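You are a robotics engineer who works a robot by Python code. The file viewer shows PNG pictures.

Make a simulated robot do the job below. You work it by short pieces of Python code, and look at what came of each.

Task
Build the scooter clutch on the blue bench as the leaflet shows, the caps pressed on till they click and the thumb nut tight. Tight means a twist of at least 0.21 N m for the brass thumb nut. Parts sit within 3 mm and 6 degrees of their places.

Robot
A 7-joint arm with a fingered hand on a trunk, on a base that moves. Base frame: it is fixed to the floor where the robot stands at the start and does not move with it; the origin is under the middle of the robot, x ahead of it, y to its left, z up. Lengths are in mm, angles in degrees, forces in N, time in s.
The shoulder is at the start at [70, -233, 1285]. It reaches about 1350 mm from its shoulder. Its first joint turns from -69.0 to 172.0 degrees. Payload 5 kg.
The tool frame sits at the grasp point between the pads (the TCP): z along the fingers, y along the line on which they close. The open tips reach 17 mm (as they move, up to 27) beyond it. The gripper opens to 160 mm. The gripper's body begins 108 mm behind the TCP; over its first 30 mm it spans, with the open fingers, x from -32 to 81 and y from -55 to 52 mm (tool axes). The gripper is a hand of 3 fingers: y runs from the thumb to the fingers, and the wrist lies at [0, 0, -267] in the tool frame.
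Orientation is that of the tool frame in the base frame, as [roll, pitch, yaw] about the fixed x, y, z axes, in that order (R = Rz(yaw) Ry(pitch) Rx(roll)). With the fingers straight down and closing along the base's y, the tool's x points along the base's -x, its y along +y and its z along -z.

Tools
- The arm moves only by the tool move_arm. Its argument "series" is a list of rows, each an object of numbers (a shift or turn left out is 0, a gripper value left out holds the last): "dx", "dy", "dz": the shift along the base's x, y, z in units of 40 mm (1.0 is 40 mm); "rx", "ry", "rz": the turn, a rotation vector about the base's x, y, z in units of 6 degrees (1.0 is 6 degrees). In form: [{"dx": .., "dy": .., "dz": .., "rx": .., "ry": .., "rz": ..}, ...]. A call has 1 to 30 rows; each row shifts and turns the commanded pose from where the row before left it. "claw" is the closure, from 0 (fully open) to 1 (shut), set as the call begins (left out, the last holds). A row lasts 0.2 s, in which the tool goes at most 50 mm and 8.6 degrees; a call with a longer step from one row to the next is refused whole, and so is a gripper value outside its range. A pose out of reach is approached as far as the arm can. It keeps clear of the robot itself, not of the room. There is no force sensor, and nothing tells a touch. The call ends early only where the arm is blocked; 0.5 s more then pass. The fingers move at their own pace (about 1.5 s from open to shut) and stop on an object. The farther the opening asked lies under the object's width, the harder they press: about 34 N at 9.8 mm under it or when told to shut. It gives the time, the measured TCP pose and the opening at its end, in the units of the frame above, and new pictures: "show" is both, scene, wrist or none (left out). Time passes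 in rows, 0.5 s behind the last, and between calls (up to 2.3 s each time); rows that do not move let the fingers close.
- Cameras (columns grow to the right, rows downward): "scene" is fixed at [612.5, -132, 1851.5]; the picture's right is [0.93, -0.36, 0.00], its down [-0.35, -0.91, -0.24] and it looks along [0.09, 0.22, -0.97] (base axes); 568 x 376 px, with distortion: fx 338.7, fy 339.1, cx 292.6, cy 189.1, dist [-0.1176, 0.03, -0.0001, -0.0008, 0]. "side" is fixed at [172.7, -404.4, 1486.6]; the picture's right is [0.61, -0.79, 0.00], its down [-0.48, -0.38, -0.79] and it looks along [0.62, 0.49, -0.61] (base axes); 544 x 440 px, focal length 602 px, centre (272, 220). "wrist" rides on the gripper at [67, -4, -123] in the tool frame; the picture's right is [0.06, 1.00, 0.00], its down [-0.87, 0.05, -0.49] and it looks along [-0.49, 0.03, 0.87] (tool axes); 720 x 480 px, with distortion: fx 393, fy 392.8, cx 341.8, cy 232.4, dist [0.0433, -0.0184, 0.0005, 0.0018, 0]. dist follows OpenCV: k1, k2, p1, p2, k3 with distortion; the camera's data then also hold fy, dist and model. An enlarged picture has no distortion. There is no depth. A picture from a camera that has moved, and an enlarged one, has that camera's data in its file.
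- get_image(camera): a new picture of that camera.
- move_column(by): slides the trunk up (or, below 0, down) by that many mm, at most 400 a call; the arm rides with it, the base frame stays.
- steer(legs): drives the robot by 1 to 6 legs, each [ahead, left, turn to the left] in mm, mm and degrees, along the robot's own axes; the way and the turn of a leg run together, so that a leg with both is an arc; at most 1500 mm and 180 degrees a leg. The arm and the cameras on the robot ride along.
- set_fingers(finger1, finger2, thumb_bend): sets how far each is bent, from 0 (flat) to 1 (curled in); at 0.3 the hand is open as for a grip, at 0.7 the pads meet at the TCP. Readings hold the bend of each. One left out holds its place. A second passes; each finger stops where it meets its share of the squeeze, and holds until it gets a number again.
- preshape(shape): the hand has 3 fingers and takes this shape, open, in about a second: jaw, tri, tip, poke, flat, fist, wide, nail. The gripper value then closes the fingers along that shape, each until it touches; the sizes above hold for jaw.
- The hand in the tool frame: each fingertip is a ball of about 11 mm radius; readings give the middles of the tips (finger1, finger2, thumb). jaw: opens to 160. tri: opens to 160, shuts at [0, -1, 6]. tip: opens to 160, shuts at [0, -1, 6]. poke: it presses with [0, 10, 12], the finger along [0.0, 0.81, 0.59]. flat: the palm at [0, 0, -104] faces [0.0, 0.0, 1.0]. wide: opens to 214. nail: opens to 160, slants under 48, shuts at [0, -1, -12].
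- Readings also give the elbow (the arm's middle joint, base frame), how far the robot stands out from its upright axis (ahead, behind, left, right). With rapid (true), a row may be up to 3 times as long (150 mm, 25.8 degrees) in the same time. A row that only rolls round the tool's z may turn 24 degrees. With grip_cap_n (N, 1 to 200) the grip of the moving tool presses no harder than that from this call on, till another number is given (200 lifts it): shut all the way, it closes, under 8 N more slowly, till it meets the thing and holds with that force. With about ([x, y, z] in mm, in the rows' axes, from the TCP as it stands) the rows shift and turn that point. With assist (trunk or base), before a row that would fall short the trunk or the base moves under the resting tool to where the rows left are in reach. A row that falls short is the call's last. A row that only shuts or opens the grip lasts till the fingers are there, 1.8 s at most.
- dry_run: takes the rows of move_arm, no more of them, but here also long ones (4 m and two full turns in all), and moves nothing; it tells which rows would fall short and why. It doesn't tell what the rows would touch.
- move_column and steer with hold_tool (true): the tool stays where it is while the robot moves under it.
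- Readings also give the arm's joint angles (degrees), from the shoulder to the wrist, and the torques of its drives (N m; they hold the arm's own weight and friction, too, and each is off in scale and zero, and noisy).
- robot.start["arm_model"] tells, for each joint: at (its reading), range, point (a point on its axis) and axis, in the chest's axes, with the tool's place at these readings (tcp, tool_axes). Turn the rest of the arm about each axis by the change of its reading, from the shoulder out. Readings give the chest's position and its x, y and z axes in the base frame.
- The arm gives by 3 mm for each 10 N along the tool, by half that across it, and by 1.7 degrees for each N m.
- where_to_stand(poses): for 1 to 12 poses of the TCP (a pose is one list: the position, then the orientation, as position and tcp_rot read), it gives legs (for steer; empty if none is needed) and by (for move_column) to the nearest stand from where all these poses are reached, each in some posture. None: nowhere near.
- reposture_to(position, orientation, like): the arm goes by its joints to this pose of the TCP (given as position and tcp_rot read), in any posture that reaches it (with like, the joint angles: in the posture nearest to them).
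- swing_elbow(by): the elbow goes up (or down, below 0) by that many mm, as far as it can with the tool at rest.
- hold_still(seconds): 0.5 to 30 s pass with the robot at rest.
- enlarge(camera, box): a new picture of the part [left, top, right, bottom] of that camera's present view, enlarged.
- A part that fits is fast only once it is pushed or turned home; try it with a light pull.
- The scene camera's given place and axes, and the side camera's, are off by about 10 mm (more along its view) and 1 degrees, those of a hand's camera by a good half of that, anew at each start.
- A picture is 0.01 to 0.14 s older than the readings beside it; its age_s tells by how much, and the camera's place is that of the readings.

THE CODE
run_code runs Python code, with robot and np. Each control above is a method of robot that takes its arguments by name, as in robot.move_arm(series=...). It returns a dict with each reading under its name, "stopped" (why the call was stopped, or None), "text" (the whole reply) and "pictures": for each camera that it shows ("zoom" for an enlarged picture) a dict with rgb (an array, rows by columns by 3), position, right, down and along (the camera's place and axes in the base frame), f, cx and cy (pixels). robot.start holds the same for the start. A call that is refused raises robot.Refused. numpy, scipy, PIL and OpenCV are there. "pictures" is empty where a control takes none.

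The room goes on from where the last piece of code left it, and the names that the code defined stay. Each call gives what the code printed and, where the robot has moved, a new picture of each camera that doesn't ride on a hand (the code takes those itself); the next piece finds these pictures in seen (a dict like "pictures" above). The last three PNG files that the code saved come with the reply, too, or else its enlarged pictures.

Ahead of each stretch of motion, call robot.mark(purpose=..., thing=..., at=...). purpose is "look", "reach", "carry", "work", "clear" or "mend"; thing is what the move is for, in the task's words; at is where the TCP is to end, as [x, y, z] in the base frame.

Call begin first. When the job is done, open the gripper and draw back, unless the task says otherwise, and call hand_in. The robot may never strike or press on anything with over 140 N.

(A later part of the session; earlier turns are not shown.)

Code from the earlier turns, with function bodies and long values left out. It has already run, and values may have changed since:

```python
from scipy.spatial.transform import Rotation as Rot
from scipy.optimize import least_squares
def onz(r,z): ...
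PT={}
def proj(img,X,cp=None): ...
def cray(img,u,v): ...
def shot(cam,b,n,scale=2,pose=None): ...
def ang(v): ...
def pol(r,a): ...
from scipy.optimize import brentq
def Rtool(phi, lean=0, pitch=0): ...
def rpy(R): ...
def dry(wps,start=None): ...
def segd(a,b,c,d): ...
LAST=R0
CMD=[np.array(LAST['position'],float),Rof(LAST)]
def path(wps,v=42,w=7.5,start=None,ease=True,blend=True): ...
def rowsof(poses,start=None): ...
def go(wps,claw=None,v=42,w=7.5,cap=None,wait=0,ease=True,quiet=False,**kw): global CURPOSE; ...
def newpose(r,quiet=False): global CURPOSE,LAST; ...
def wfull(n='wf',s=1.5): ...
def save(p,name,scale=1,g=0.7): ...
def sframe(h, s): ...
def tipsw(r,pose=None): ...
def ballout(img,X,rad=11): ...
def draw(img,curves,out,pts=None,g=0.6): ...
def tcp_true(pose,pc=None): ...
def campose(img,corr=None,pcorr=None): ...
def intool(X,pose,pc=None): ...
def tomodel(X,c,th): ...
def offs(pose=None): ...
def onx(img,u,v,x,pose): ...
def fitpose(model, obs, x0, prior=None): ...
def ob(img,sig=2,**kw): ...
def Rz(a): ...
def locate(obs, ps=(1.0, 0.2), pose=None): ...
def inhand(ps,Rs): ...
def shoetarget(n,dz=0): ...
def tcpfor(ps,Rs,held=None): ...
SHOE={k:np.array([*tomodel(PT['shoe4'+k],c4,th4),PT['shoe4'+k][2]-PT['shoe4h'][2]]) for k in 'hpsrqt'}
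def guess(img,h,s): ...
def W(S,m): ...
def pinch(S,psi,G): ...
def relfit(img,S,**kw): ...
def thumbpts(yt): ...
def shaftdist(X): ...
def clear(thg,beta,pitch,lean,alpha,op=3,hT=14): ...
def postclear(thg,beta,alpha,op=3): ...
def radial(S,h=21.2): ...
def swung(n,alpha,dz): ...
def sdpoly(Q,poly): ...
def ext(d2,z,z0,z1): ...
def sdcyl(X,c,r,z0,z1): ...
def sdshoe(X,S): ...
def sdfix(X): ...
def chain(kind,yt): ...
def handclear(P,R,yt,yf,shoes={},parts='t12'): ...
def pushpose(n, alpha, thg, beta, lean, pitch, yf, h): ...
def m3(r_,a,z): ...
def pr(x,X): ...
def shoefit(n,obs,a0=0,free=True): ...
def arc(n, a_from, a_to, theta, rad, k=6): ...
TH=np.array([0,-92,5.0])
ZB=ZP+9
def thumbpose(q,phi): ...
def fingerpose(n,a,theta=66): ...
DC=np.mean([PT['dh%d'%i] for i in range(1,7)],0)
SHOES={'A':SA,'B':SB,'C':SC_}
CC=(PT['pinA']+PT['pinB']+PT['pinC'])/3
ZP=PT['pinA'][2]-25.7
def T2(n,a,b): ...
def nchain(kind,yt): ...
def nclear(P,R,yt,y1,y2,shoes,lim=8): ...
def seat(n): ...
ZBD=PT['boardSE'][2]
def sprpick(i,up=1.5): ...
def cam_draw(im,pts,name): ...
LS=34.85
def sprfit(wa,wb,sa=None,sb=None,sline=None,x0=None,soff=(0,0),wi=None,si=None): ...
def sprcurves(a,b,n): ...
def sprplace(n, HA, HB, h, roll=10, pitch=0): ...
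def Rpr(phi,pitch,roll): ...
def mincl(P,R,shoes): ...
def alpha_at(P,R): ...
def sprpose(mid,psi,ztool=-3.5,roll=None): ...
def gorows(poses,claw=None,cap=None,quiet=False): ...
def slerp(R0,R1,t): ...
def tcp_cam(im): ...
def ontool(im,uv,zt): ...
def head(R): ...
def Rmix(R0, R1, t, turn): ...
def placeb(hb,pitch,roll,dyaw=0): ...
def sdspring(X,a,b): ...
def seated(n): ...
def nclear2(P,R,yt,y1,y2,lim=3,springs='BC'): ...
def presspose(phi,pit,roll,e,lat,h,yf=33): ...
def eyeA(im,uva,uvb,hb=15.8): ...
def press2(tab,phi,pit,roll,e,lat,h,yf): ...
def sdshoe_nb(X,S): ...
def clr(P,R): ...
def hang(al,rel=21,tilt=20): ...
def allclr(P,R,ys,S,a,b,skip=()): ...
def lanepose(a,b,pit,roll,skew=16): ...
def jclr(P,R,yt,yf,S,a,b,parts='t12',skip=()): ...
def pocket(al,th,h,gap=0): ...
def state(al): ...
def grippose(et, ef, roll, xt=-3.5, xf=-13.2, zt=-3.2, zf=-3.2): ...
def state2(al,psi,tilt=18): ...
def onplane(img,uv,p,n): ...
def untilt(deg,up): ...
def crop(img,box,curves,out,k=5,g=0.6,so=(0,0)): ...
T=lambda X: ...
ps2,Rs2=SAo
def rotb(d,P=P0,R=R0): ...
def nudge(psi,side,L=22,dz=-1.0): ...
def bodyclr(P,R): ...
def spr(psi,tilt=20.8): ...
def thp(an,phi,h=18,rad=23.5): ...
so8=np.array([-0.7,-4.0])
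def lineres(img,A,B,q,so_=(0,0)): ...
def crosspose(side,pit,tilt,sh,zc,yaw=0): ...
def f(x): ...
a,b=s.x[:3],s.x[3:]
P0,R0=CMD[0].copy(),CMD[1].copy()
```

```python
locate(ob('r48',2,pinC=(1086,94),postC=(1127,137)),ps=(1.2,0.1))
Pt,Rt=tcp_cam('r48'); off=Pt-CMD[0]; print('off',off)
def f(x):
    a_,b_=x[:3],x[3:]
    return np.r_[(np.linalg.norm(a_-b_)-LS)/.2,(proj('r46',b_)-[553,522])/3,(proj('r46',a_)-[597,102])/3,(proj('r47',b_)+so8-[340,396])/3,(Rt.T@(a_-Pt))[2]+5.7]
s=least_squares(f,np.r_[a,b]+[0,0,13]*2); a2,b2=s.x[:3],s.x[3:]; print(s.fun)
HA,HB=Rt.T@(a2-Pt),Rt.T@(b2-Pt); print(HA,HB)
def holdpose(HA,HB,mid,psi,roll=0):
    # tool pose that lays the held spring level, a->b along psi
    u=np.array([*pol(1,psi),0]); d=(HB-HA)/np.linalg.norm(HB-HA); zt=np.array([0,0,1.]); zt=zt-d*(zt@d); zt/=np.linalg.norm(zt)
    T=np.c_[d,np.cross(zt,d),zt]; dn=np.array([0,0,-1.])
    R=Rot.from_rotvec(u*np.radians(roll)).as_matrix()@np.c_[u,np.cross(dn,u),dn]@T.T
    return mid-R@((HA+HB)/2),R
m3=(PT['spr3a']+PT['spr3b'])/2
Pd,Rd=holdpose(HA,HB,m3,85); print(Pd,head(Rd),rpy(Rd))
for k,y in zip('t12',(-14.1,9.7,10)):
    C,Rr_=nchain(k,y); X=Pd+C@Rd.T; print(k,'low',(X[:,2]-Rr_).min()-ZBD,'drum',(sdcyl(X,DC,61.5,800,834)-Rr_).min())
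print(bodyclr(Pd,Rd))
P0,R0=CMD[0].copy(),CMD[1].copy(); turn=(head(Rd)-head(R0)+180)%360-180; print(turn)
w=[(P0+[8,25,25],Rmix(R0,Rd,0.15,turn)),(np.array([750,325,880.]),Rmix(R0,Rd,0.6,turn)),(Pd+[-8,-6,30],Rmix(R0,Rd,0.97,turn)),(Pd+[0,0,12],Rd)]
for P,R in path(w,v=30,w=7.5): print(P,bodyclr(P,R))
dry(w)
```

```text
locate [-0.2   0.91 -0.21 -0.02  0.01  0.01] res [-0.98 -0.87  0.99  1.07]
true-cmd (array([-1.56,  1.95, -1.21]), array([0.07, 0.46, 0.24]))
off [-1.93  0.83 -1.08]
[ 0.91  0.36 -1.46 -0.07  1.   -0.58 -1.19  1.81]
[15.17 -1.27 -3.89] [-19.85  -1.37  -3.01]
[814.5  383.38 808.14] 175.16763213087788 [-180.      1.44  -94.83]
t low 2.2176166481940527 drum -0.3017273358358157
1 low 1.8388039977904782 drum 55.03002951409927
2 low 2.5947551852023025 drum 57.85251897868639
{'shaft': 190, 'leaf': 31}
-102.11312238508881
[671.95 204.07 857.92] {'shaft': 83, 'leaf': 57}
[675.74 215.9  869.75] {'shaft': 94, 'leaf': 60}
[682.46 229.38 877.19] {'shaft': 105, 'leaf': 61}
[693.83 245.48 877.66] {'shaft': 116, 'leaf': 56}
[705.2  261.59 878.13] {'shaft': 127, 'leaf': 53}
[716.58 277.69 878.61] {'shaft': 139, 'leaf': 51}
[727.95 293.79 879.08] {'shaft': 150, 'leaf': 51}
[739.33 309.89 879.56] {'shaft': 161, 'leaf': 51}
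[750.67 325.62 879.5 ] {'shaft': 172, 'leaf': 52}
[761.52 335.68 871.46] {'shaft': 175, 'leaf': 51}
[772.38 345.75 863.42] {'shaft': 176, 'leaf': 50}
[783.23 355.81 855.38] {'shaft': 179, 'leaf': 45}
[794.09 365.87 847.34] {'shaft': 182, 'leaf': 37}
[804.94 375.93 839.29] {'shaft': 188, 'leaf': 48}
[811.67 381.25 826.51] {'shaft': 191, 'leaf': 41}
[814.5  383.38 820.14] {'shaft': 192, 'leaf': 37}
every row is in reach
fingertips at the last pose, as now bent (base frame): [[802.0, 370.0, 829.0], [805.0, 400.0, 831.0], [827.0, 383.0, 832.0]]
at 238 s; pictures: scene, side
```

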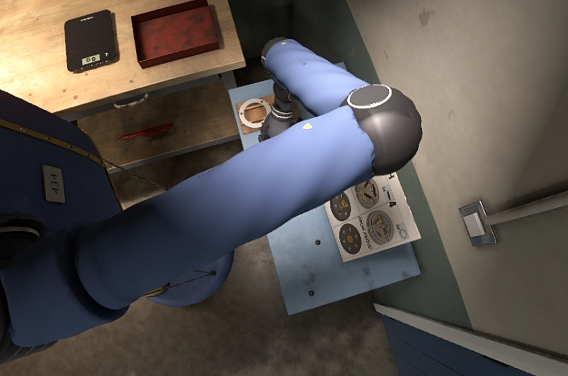

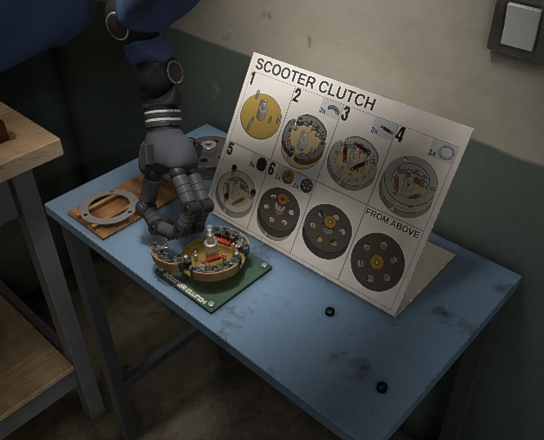

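```python
m2=(PT['spr2a']+PT['spr2b'])/2
Pd,Rd=holdpose(HA,HB,m2,85,roll=4); print(rpy(Rd),'fingers higher?',Rd[2,1])
if Rd[2,1]<0: Pd,Rd=holdpose(HA,HB,m2,85,roll=-4)
hov=Pd+[1,0,13]
w=[(P0+[6,25,22],Rmix(R0,Rd,0.15,turn)),(np.array([738,320,872.]),Rmix(R0,Rd,0.6,turn)),(Pd+[-6,-8,34],Rmix(R0,Rd,0.97,turn)),(hov,Rd)]
robot.mark(purpose='carry',thing='spring',at=[float(x) for x in Pd])
go(w,v=30,w=8)
shot('wrist',[200,60,530,330],'r51',1.7); shot('wrist',[280,150,440,320],'r52',1.7); shot('side',[115,165,185,215],'r53',2)
```

```text
[176.     1.45 -94.93] fingers higher? 0.06968260516128769
t 242.0 pos [789.2, 386.4, 819.5] rot [176.0, 1.6, -94.8] gap 0.6 stopped None
 q [86.9, 8.7, -111.4, 91.2, -66.4, 0.1, 4.8] tau [54.01, -1.6, 17.14, -4.33, 0.21, 0.45, -0.03]
 tips [[14.3, 9.7, -11.2], [-14.8, 10.1, -11.0], [0.0, -14.1, -13.1]] bend [0.74, 0.74, 0.6] elbow [778.0, -18.7, 1342.8]
  p129 read-cmd [-0.02  0.78 -1.76] [ 0.15 -0.01  0.13]
at 242 s; pictures: scene, side, r51.png, r52.png, r53.png
```

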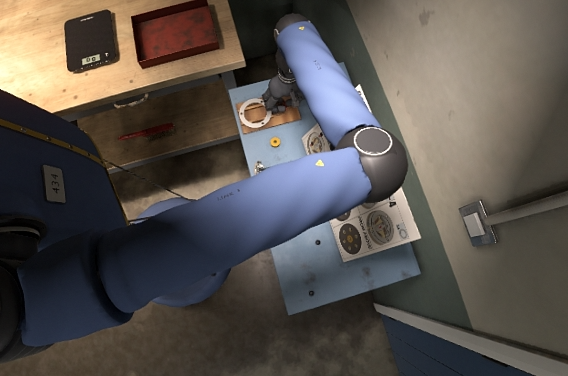

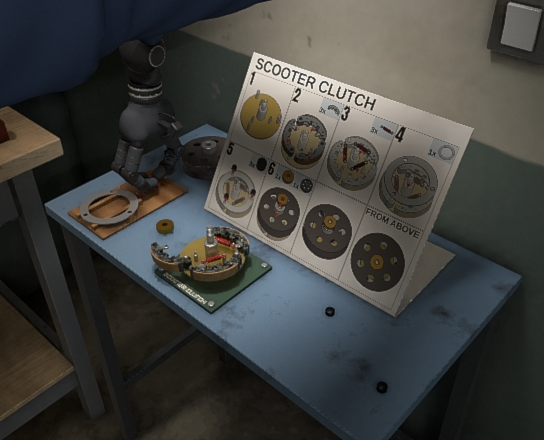

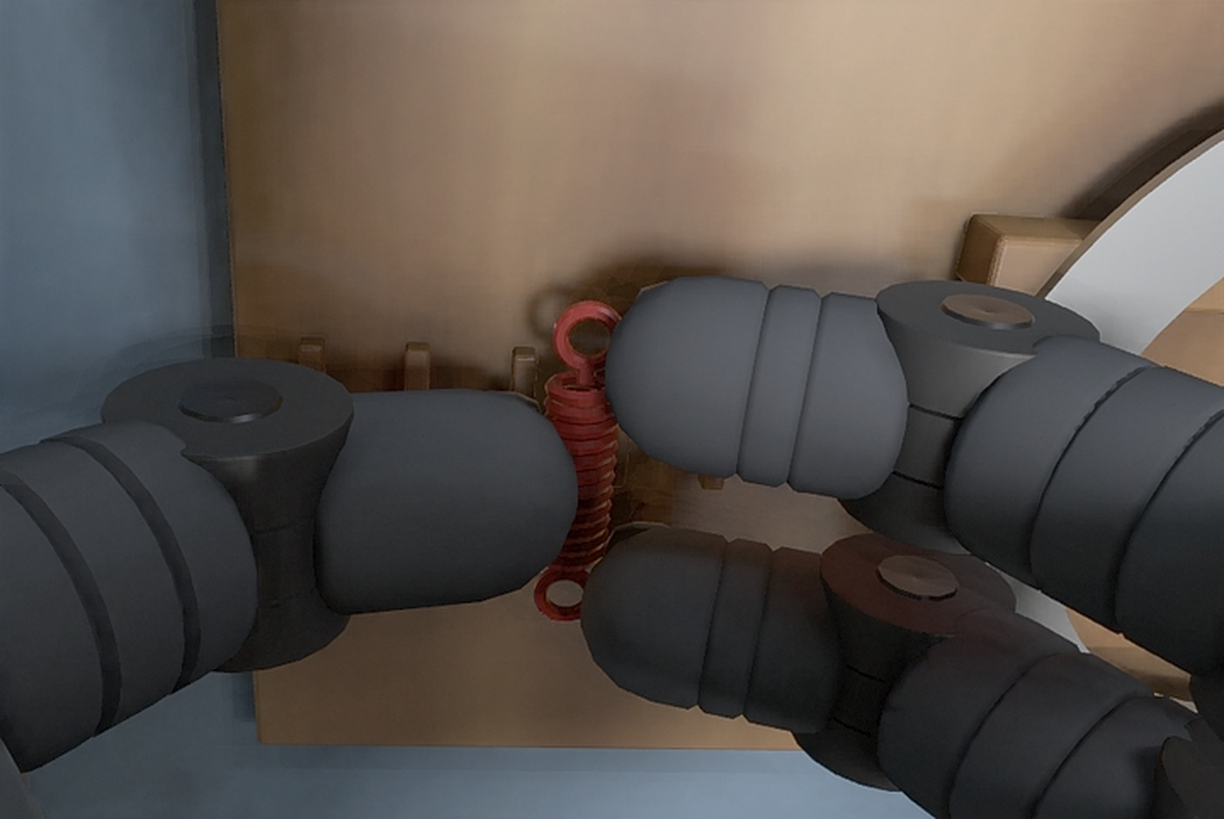

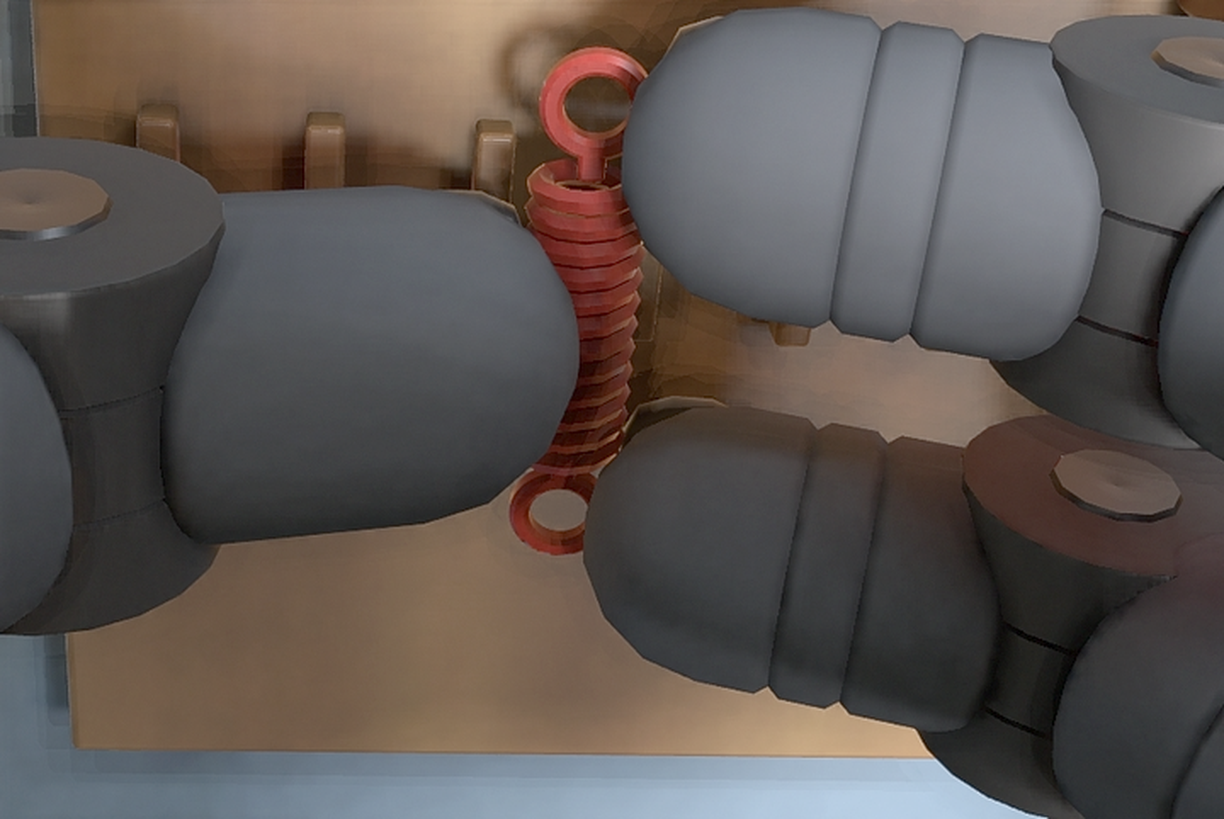

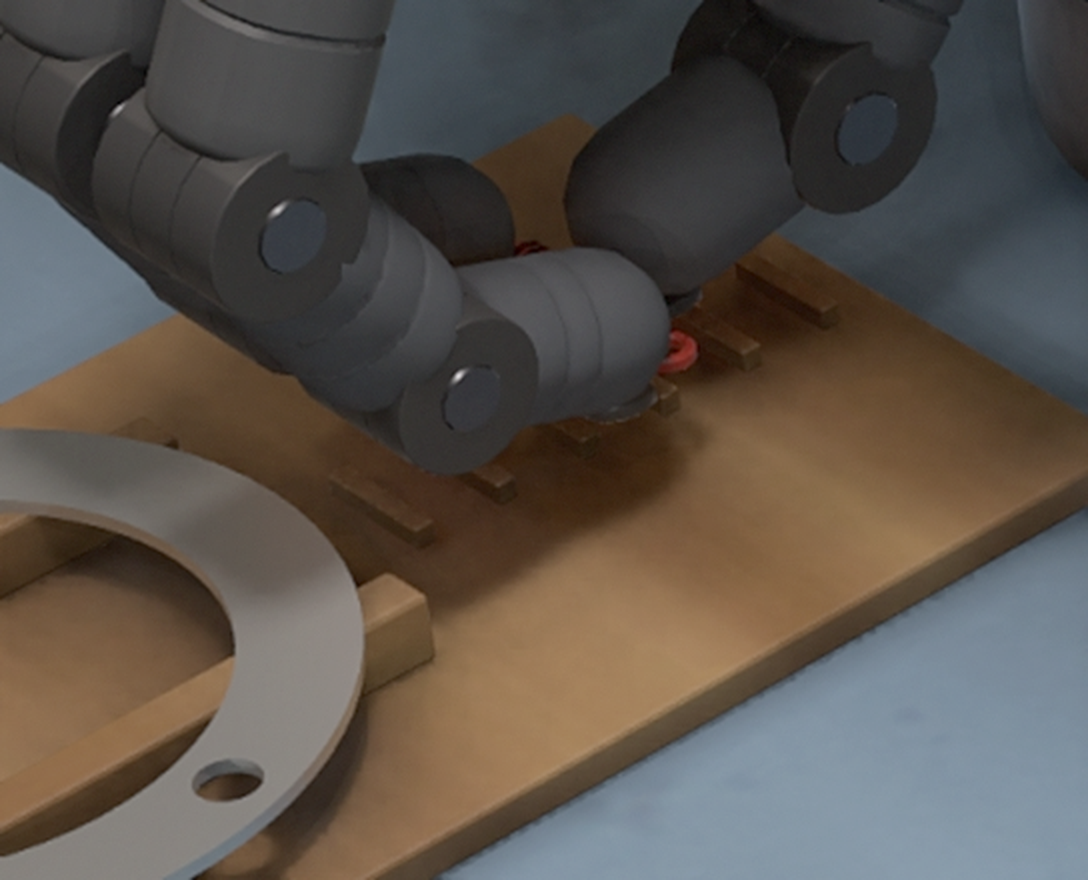

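```python
Pt,Rt=tcp_cam('r52'); print('tcp',Pt,Pt-CMD[0])
for wv,sv in (((157,123),(829,305)),((325,130),(753,345)),((495,138),(672,387))):
    o1,d1=cray('r52',*wv); o2,d2=cray('r53',*sv)
    t=np.linalg.lstsq(np.c_[d1,-d2],o2-o1,rcond=None)[0]; X=o1+d1*t[0]; print(X,np.linalg.norm(X-o2-d2*t[1]),Rt.T@(X-Pt))
for zr in (809,810):
    print(zr,[onz(cray('r52',*q),zr).round(2) for q in ((157,123),(325,130),(495,138),(793,343))])
for z in (-2,-3,-4): print(z,ontool('r52',(594,103),z),ontool('r52',(555,513),z))
print(onz(cray('r51',258,742),ZBD),PT['boardNE'])
```

```text
tcp [789.19 386.24 820.05] [-0.03  0.62 -1.21]
[821.5  376.6  810.36] 0.3621370061268722 [  7.18 -33.59   7.17]
[808.76 377.43 810.87] 0.46945637788035843 [  7.4  -20.82   7.54]
[795.72 378.45 811.19] 0.3915894340463812 [ 7.46 -7.75  8.13]
809 [array([821.68, 377.17, 809.  ]), array([808.84, 378.23, 809.  ]), array([795.6 , 379.41, 809.  ]), array([770.58, 399.14, 809.  ])]
810 [array([821.55, 376.75, 810.  ]), array([808.8, 377.8, 810. ]), array([795.66, 378.97, 810.  ]), array([770.82, 398.56, 810.  ])]
-2 [14.63 -1.13 -2.  ] [-20.03  -1.01  -2.  ]
-3 [15.   -1.21 -3.  ] [-19.39  -1.08  -3.  ]
-4 [15.37 -1.28 -4.  ] [-18.74  -1.16  -4.  ]
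[836.73 441.92 806.07] [836.93 441.11 806.09]
at 242 s; pictures: none, as the robot has not moved
```

```python
midw=Pt+Rt@np.array([-2.2,-1.15,-2.8]); d=np.array([790,388.2,812.2])-midw; print(d)
P0,R0=CMD[0].copy(),CMD[1].copy()
gorows([(P0+d*t,R0) for t in (0.3,0.62,0.87,1)])
shot('wrist',[280,150,440,320],'r54',1.7); shot('side',[115,165,185,215],'r55',2)
```

```text
[ -0.7   -0.05 -10.62]
t 243.1 pos [786.3, 386.7, 808.6] rot [176.0, 1.6, -94.8] gap 0.6 stopped None
 q [86.6, 8.3, -112.4, 90.8, -65.3, -0.1, 4.8] tau [53.77, -1.02, 16.76, -4.77, 0.27, 0.31, 0.0]
 tips [[14.3, 9.7, -11.2], [-14.8, 10.1, -11.0], [0.0, -14.1, -13.1]] bend [0.74, 0.74, 0.6] elbow [778.7, -14.5, 1339.4]
  p130 read-cmd [-2.22  1.13 -2.04] [ 0.15 -0.01  0.13]
at 243 s; pictures: scene, side, r54.png, r55.png
```

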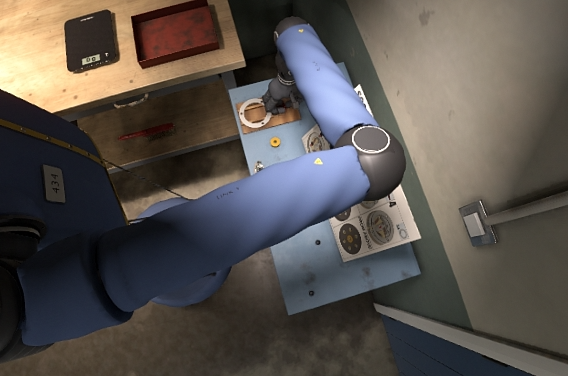

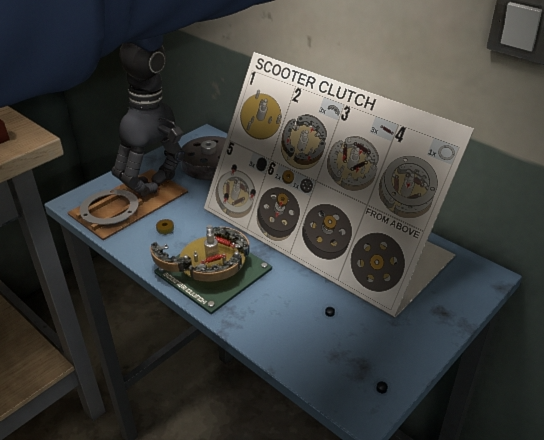

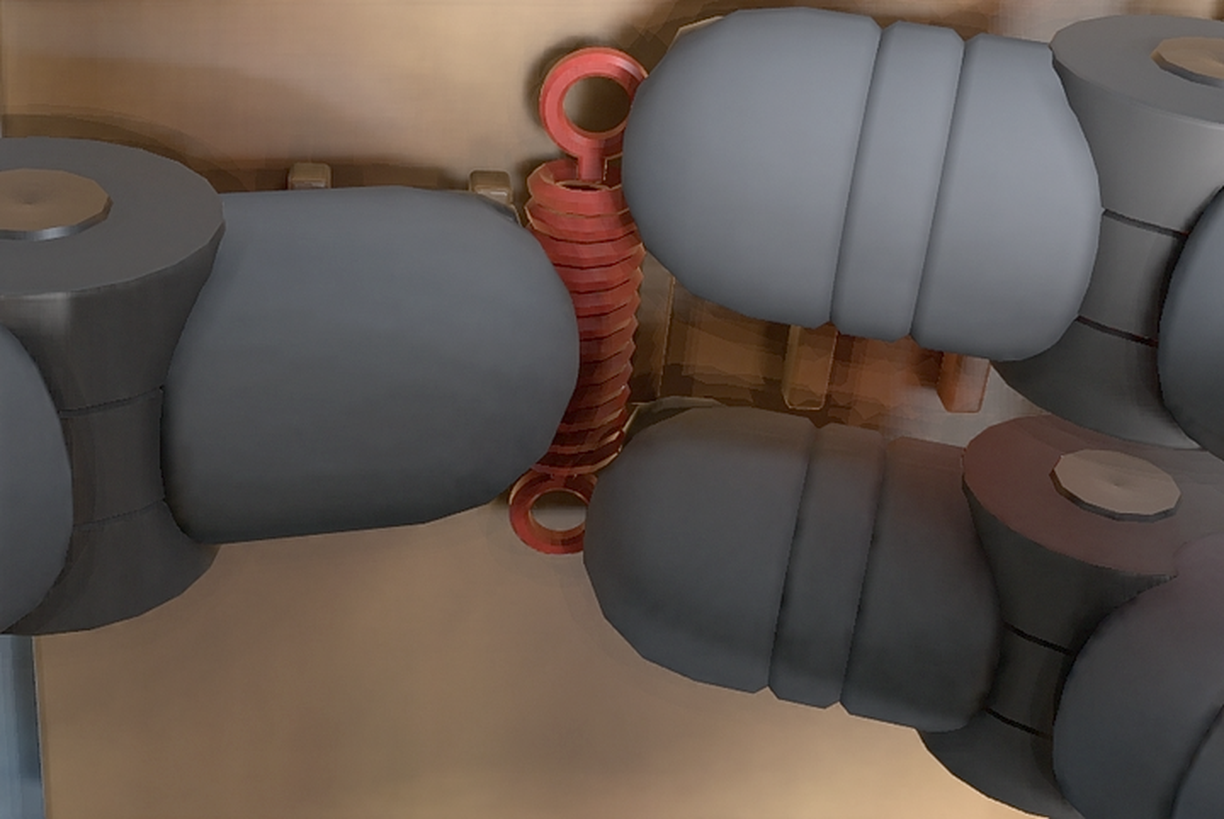

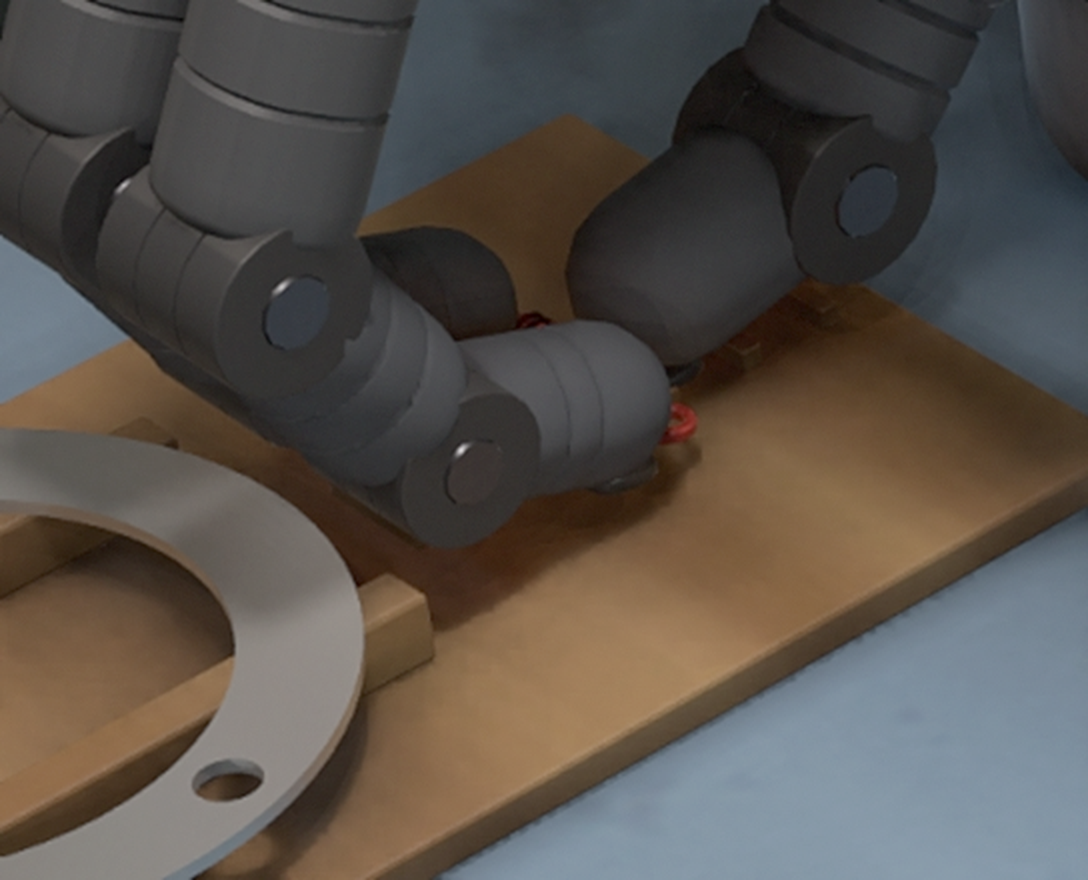

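```python
for k,q in (('rl2',(325,130)),('rl3',(495,138)),('rl5',(793,343))): PT[k]=onz(cray('r52',*q),810.4)
PT['bNE']=onz(cray('r52',76,747),807.3)
locate(ob('r54',2,rl2=(309,181),rl3=(490,189),rl5=(803,406)),ps=(1.5,0.1))
Pt2,Rt2=tcp_cam('r54'); print(Pt2-Pt, 'spring mid',Pt2+Rt2@np.array([-2.2,-1.15,-2.8]))
print(proj('r53',Pt+Rt@np.array([27.5,34,-21])),proj('r55',Pt2+Rt2@np.array([27.5,34,-21])))
```

```text
locate [ 1.23 -0.34  1.23 -0.01 -0.01  0.06] res [-0.51  0.5  -0.45  0.53  1.07 -1.25]
true-cmd (array([-0.99,  0.78, -0.81]), array([ 0.14, -0.02,  0.19]))
[ -0.96   0.57 -10.08] spring mid [789.73 388.82 812.74]
[488.79 378.65] [491.54 448.78]
at 243 s; pictures: none, as the robot has not moved
```

```python
P0,R0=CMD[0].copy(),CMD[1].copy()
robot.mark(purpose='clear',thing='spring',at=[float(x) for x in P0+[0,0,22]])
gorows([(P0+[0,0,-0.4],R0)]*3,claw=1-8/160,quiet=True); print(LAST['fingertips'])
gorows([(P0+[0,0,z],R0) for z in (3,10,20)])
shot('wrist',[280,130,440,300],'r56',1.7); shot('side',[115,165,185,215],'r57',2)
```

```text
p131 read-cmd [-2.22  0.93 -1.44] [ 0.15 -0.01  0.13]
[[15.0, 13.2, -11.7], [-15.0, 14.2, -10.9], [0.4, -17.0, -14.1]]
t 245.5 pos [788.6, 386.7, 829.2] rot [176.0, 1.6, -95.0] gap 7.5 stopped None
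 q [87.8, 8.8, -111.4, 92.0, -66.5, 0.6, 5.5] tau [54.11, -1.65, 17.86, -5.04, 0.15, 0.43, -0.02]
 tips [[15.3, 14.0, -10.0], [-14.5, 15.5, -12.9], [-0.3, -17.2, -12.8]] bend [0.73, 0.73, 0.59] elbow [778.2, -19.1, 1350.0]
  p132 read-cmd [ 0.08  1.13 -1.44] [ 0.15 -0.01 -0.07]
at 245 s; pictures: scene, side, r56.png, r57.png
```

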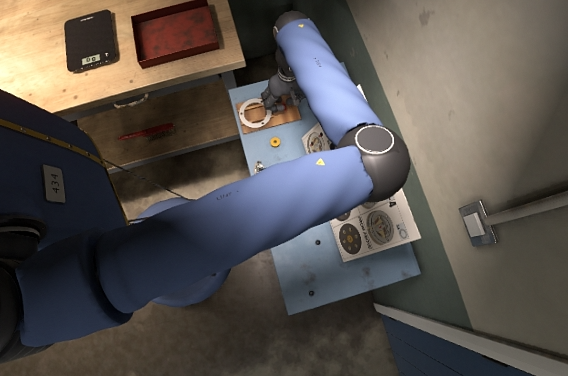

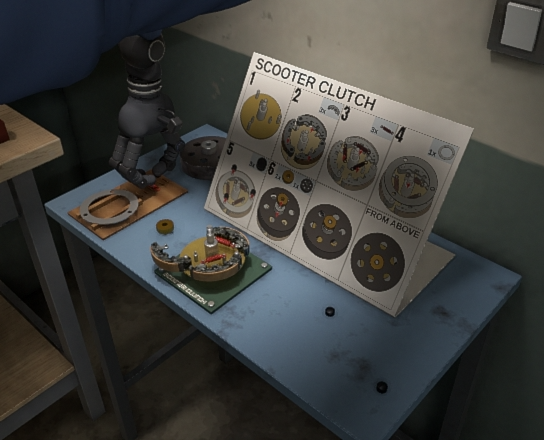

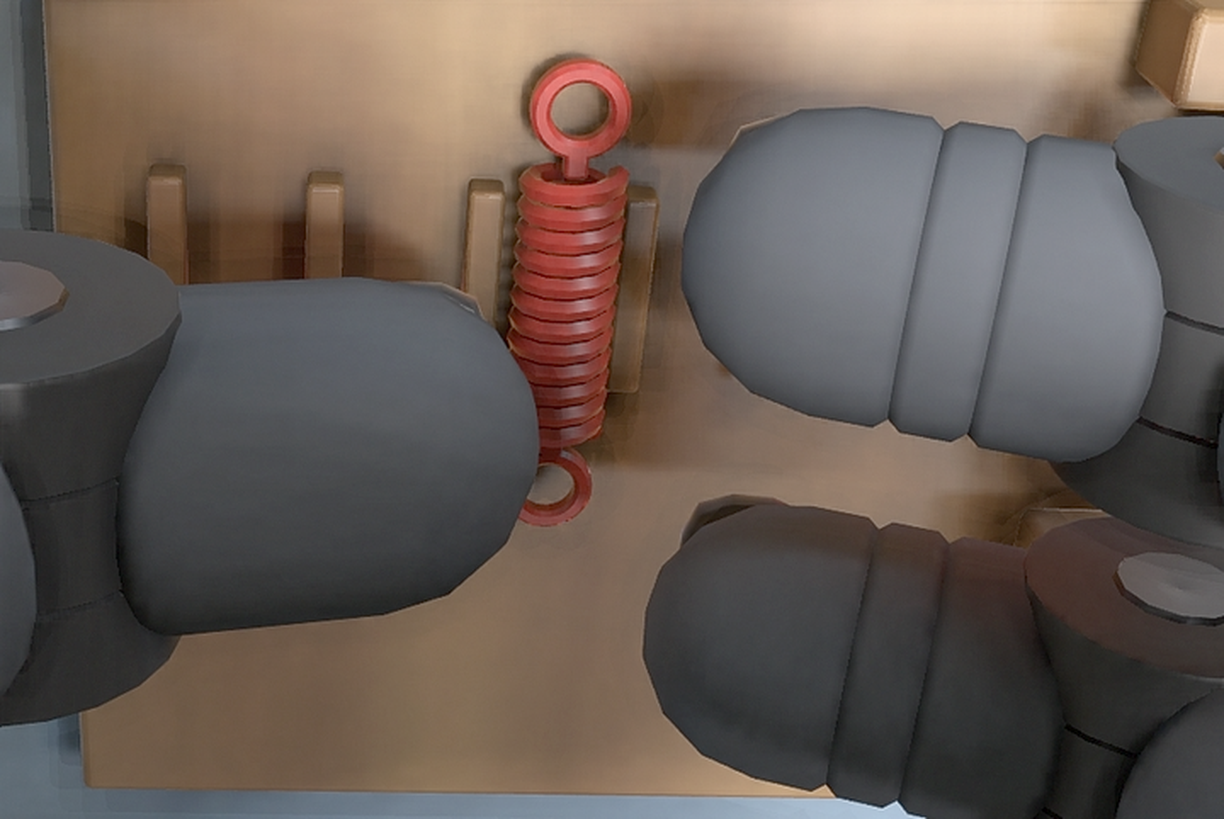

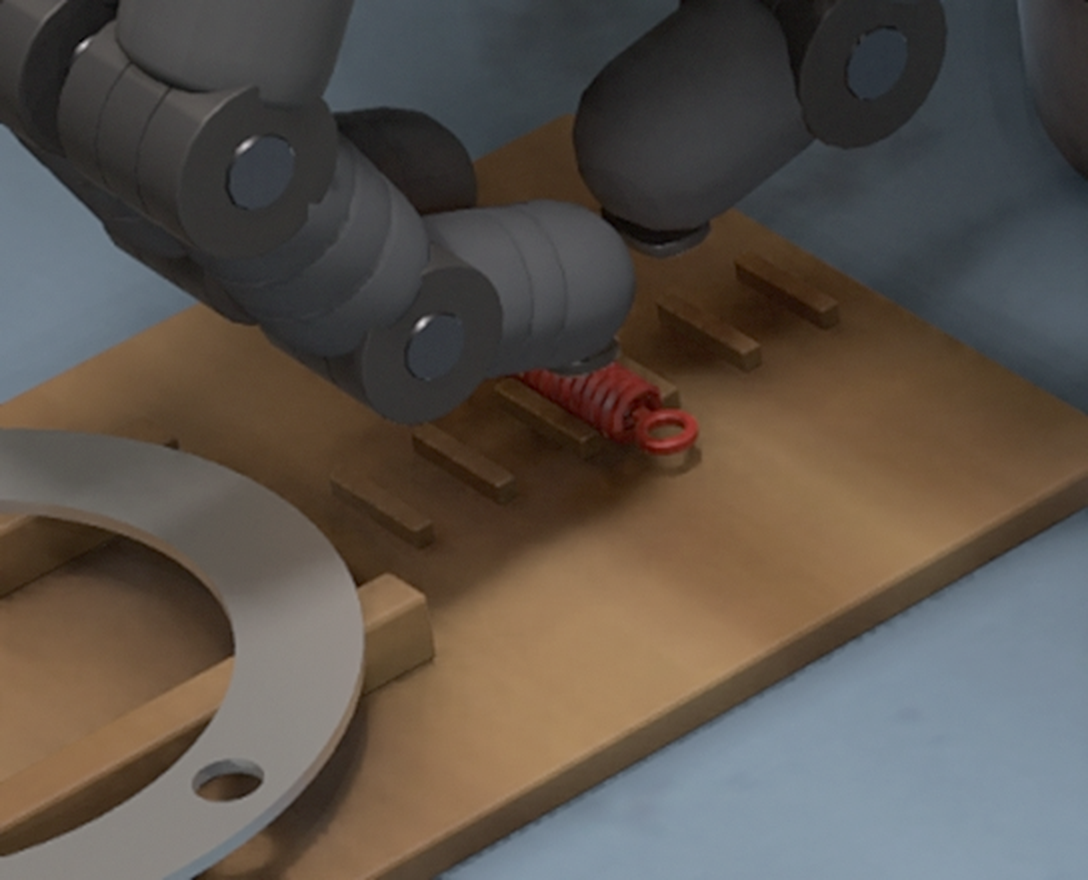

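```python
locate(ob('r56',2,rl2=(324,190),rl3=(486,197)),ps=(1.0,0.1))
PT['spr4b']=onz(cray('r56',580,107),811.65); PT['spr4a']=onz(cray('r56',549,487),811.65); print(PT['spr4a'],PT['spr4b'],np.linalg.norm(PT['spr4a']-PT['spr4b']))
print(TH,ZB-ZP)
THO=np.array([0.1,-92.1,4.5]); FO=np.array([[14.8,91.3,6.0],[-15.2,91.3,6.0]])
def apose(al,theta=66,h=9.5):
    S=swung('A',al,0); th=ang(S[1][:,0]); R=Rtool(th-theta); u=np.array([*pol(1,th-theta),0])
    P=np.array([*W(S,pol(68,-theta)),ZP+h])-R@FO.mean(0)
    t=brentq(lambda t:(sdshoe(P+u*t+FO@R.T,S)-10.5).min(),-6,10); return P+u*t,R
def cpose(al,phi=152,theta=66,h=10.5,gap=0):
    S=swung('C',al,0); r=brentq(lambda r: sdshoe(np.array([[*W(S,pol(r,-theta)),ZP+h]]),S)[0]-11.5-gap,60,90)
    R=Rtool(phi); return np.array([*W(S,pol(r,-theta)),ZP+h])-R@THO,R
SA=swung('A',62.5,-2)
def ballclr(P,R,SA):
    X=P+np.vstack([FO,THO])@R.T; rr=np.array([10.5,10.5,11.5]); o=sdfix(X); o['A']=sdshoe(X,SA); o['B']=sdshoe(X,SHOES['B']); o['C']=sdshoe(X,SHOES['C'])
    X2=P+np.array([[0,-88,-25],[0,-88,-60.]])@R.T; o2=sdfix(X2)['leaf']-16
    return {k:(v-rr).round(1) for k,v in o.items() if (v-rr).min()<25},o2.min().round(0),bodyclr(P,R)
print(cpose(4.9,gap=4)[0],ballclr(*cpose(4.9,gap=4),SA)); print(cpose(-1.5)[0],ballclr(*cpose(-1.5),SA))
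for al in (64,50,30,10,-1): print(al,apose(al)[0],round(head(apose(al)[1])),ballclr(*apose(al),swung('A',al,0)))
P0,R0=CMD[0].copy(),CMD[1].copy(); Pc,Rc=cpose(4.9,gap=5)
w=[(P0+[-15,-8,32],R0),(np.array([715,320,895.]),slerp(R0,Rc,0.4)),(np.array([680,200,897.]),slerp(R0,Rc,0.9)),(Pc+[0,3,32],Rc),(Pc+[0,0,16],Rc)]
for P,R in path(w,v=36): print(P,ballclr(P,R,SA))
dry(w+[(Pc,Rc),apose(64),apose(30),apose(-1)])
```

```text
locate [ 0.62  0.93  0.14  0.   -0.    0.  ] res [ 0.33 -0.09 -0.43  0.22]
true-cmd (array([ 0.7 ,  2.06, -1.3 ]), array([ 0.15, -0.01, -0.07]))
[790.54 406.17 811.65] [788.01 370.85 811.65] 35.40464300808081
[  0. -92.   5.] 9.20174300922963
[678.99 151.03 849.02] ({'plate': array([42.6, 45.8, 13.8]), 'A': array([ 15.4,   6. , 104. ]), 'C': array([112.1, 104.5,   3.8])}, np.float64(50.0), {'shaft': 30, 'leaf': 133})
[668.7  148.67 849.02] ({'plate': array([50.9, 52.1,  6.2]), 'A': array([25.6, 15.1, 95.1]), 'C': array([122.1, 113.4,  -5. ])}, np.float64(59.0), {'shaft': 31, 'leaf': 142})
64 [697.29 173.06 849.52] 161 ({'leaf': array([175.4, 168.6,  18.4]), 'A': array([  0. ,   0. , 121.8])}, np.float64(32.0), {'shaft': 36, 'leaf': 118})
50 [701.99 159.15 849.52] 147 ({'leaf': array([166.2, 153.5,  20.9]), 'A': array([  0. ,   0. , 121.8]), 'C': array([89.8, 85.7, 21.7])}, np.float64(34.0), {'shaft': 32, 'leaf': 114})
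30 [702.59 138.24 849.52] 127 ({'plate': array([22.2, 27.2, 34.1]), 'A': array([  0. ,   0. , 121.8])}, np.float64(49.0), {'shaft': 30, 'leaf': 112})
10 [696.01 118.38 849.52] 107 ({'plate': array([12.1, 13.6, 44.3]), 'A': array([  0. ,   0. , 121.8])}, np.float64(76.0), {'shaft': 30, 'leaf': 116})
-1 [689.58 108.79 849.52] 96 ({'plate': array([ 6.1,  6.1, 51.9]), 'A': array([  0. ,   0. , 121.8])}, np.float64(96.0), {'shaft': 31, 'leaf': 121})
[781.55 381.86 845.5 ] ({}, np.float64(98.0), {'shaft': 184, 'leaf': 56})
[764.06 368.27 867.87] ({}, np.float64(81.0), {'shaft': 174, 'leaf': 73})
[741.74 346.31 880.21] ({}, np.float64(53.0), {'shaft': 154, 'leaf': 99})
[719.42 324.35 892.56] ({}, np.float64(38.0), {'shaft': 141, 'leaf': 124})
[707.44 294.08 895.43] ({}, np.float64(50.0), {'shaft': 123, 'leaf': 136})
[698.02 261.77 895.97] ({}, np.float64(58.0), {'shaft': 108, 'leaf': 143})
[688.59 229.46 896.51] ({}, np.float64(67.0), {'shaft': 100, 'leaf': 151})
[680.   197.2  896.03] ({}, np.float64(74.0), {'shaft': 88, 'leaf': 157})
[679.96 165.38 885.05] ({'C': array([116.7, 112.6,  20.2])}, np.float64(68.0), {'shaft': 68, 'leaf': 151})
[679.94 152.27 873.29] ({'A': array([ 19.8,  13.1, 106. ]), 'C': array([112.3, 105.1,  11.8])}, np.float64(62.0), {'shaft': 54, 'leaf': 144})
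[679.94 150.72 865.02] ({'plate': array([46.6, 49.6, 24.2]), 'A': array([ 16. ,   7.5, 105.5]), 'C': array([111.4, 103.7,   7. ])}, np.float64(58.0), {'shaft': 46, 'leaf': 140})
every row is in reach
fingertips at the last pose, as now bent (base frame): [[672.0, 122.0, 859.0], [702.0, 127.0, 860.0], [690.0, 93.0, 861.0]]
at 245 s; pictures: scene, side
```

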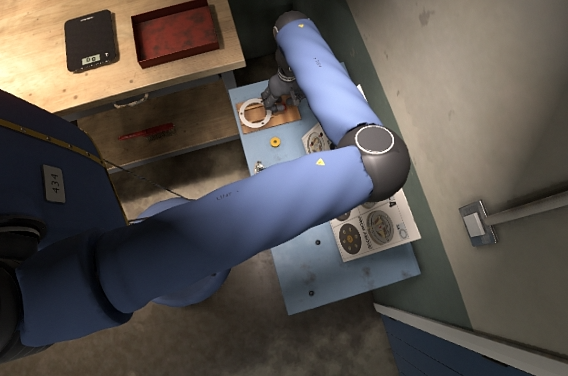

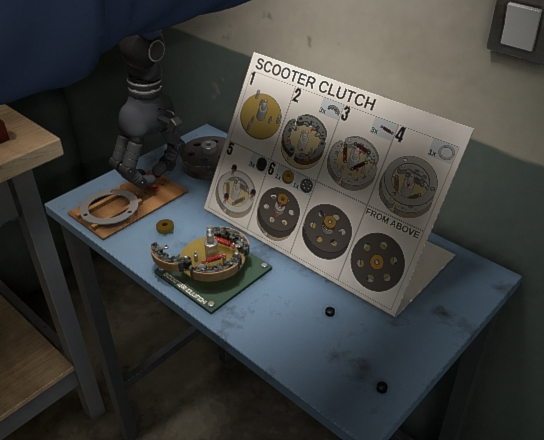

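```python
robot.mark(purpose='mend',thing='shoes',at=[float(x) for x in Pc])
ps_=path(w[:-1]+[(Pc+[1,-0.5,3],Rc)],v=36)
gorows(ps_[:1],quiet=True) if False else None
gorows([(P0+[-2,-1,12],R0)]+ps_[0:],claw=0,cap=40)
shot('wrist',[140,60,600,420],'r58',1.7); shot('side',[140,205,270,305],'r59',2)
```

```text
t 248.5 pos [680.1, 150.6, 850.0] rot [-179.9, 0.2, -117.8] gap 159.8 stopped None
 q [91.2, 30.5, -117.0, 123.5, -67.2, -13.8, 35.7] tau [44.73, -1.93, 15.26, -1.4, 0.16, 0.3, 0.05]
 tips [[14.7, 91.4, 6.4], [-14.6, 90.0, 6.2], [0.2, -92.6, 4.6]] bend [0.3, 0.3, 0.29] elbow [749.5, -230.3, 1380.5]
  p133 read-cmd [-0.84  0.38 -2.02] [ 0.13 -0.18  0.2 ]
at 248 s; pictures: scene, side, r58.png, r59.png
```

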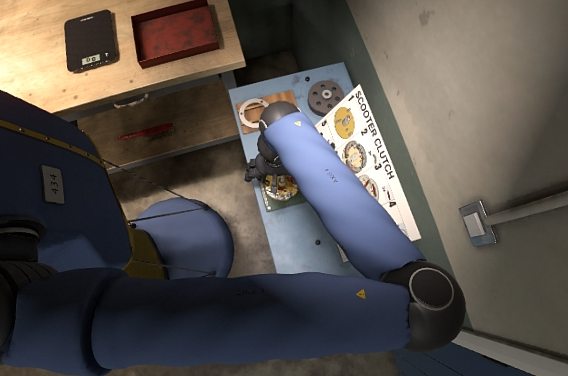

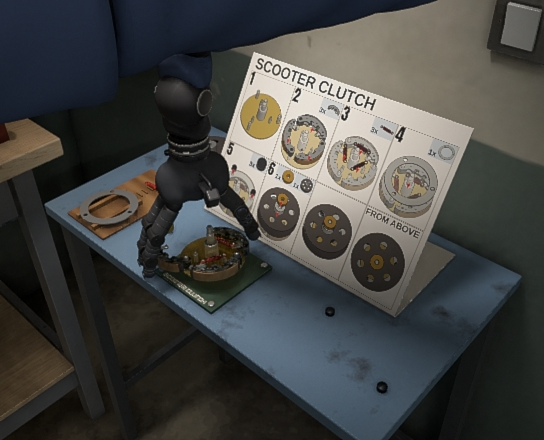

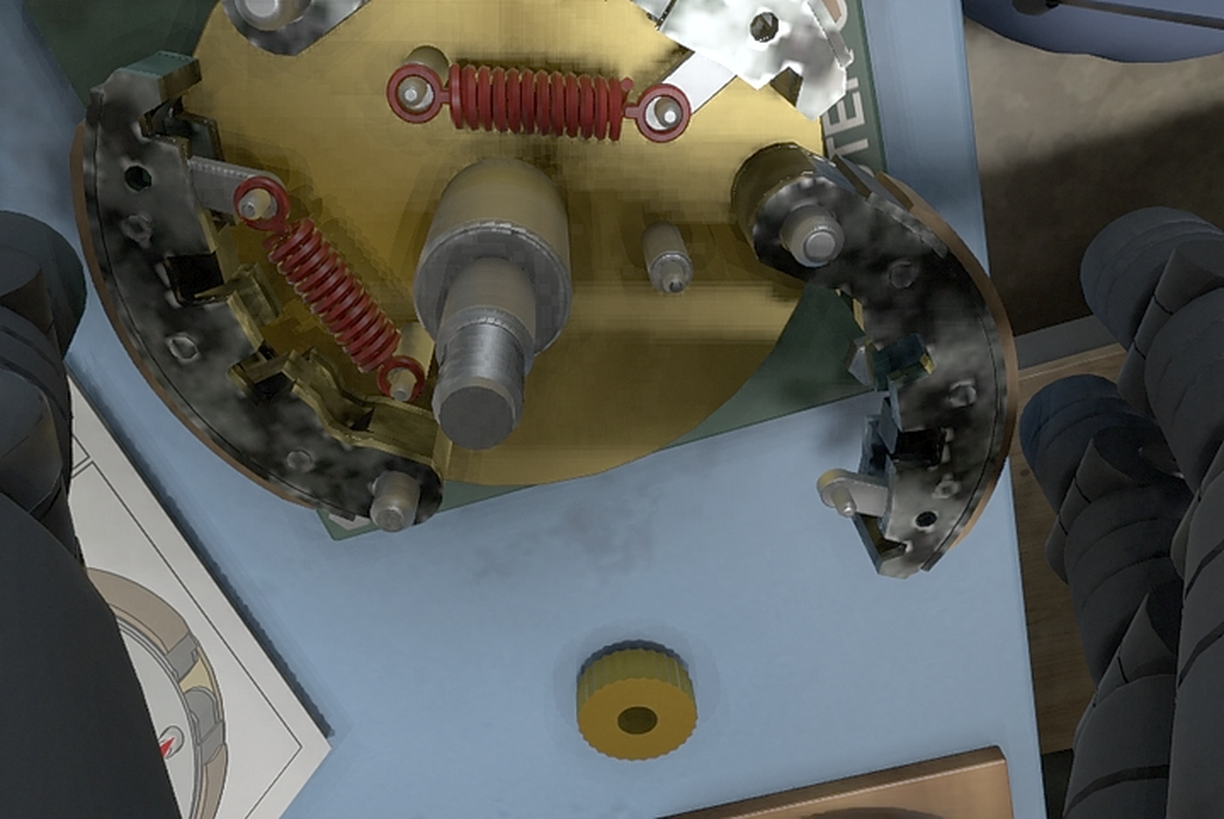

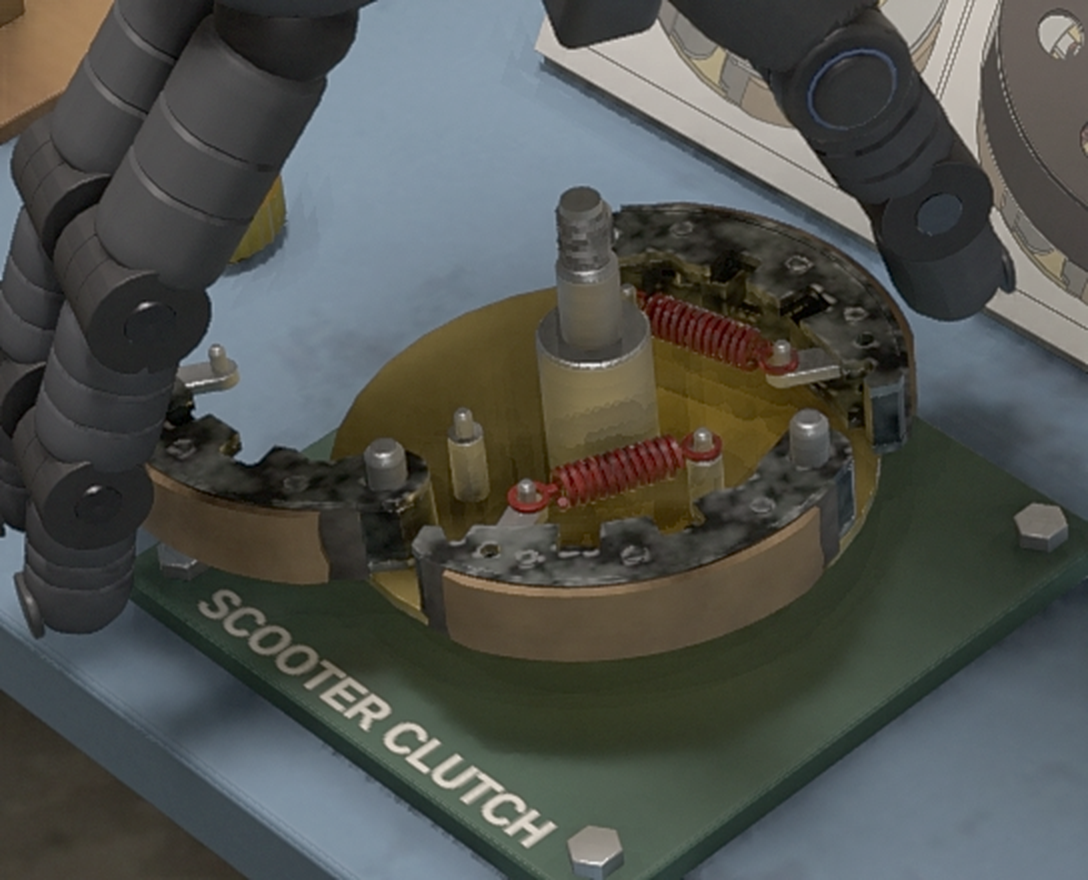

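```python
locate(ob('r58',2,pinC=(388,518),postA=(676,285),pinA=(819,246),postB=(409,96),postC=(398,396)),ps=(1.5,0.15))
Pt,Rt=tcp_cam('r58'); off=Pt-CMD[0]; print('off',off,Rot.from_matrix(Rt@CMD[1].T).as_rotvec(degrees=True))
SHOES['C'],alC=shoefit('C',ob('r58',2,s=(138,177),t=(137,229),r=(182,348),q=(299,460),p=(249,211)),a0=4.9)
SAo=fitpose(SHOE,ob('r58',2,s=(926,519),t=(946,489),r=(961,394),q=(903,272),p=(849,511)),(ps2,Rs2),prior=[10,10,0.5,1,1,15]); print((ang(SAo[1][:,0])-ang(PT['pinA']-CC)+180)%360-180)
for al in (-6,-3,-1.5,0,2,5):
    S_=swung('A',al,0); print(al,np.linalg.norm((S_[0]+S_[1]@SHOE['p']-PT['postA'])[:2]).round(2),end='; ')
offt=Pt+Rt@THO-(CMD[0]+CMD[1]@THO); print('thumb off',offt,'gap to lining',sdshoe((Pt+Rt@THO)[None],SHOES['C'])-11.5)
```

```text
locate [ 0.07  0.85 -0.52  0.01 -0.01  0.04] res [ 1.04  1.06 -1.17  0.48  0.03 -0.17 -0.03 -0.29  0.23 -0.87]
true-cmd (array([-0.77,  1.23, -2.54]), array([ 0.14, -0.19,  0.24]))
off [-0.68  0.87 -1.55] [ 0.14 -0.19  0.24]
fit rms 0.32 max 0.67 dx [-0.22  0.27 -0.08 -0.44  0.31 -0.78] sd [0.37 0.36 0.47 0.79 0.72 0.49]
shoe C alpha 4.1 hole-pin [ 0.25 -0.16] z -0.51 tilt [-0.07  0.54] tab-post 35.87 lining r max 62.1
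fit rms 0.31 max 0.7 dx [-1.53  0.61  0.03  0.7   0.06  1.42] sd [0.24 0.58 0.48 0.65 0.85 0.45]
62.21880852690168
-6 33.86; -3 34.3; -1.5 34.55; 0 34.83; 2 35.22; 5 35.86; thumb off [-0.48  1.23 -1.38] gap to lining [5.6]
at 248 s; pictures: none, as the robot has not moved
```

```python
Pa,Ra=cpose(4.1,gap=1); Pb,Rb=cpose(-2.6)
robot.mark(purpose='mend',thing='shoe C',at=[float(x) for x in Pb])
gorows([(Pa-offt,Ra)]+[(Pa+(Pb-Pa)*t-offt,Ra) for t in (0.35,0.7,0.9,1)])
shot('wrist',[140,30,600,390],'r60',1.7)
```

```text
t 249.8 pos [668.3, 147.4, 848.2] rot [-179.8, 0.2, -117.8] gap 159.5 stopped None
 q [91.4, 30.5, -117.5, 125.1, -67.0, -14.6, 37.1] tau [45.01, -0.46, 14.58, -1.62, 0.18, 0.37, 0.06]
 tips [[14.7, 91.4, 6.4], [-14.6, 90.0, 6.2], [-0.6, -92.0, 5.6]] bend [0.3, 0.3, 0.3] elbow [749.2, -229.3, 1380.4]
  p134 read-cmd [ 0.28  0.5  -2.2 ] [ 0.08 -0.27  0.2 ]
at 250 s; pictures: scene, side, r60.png
```

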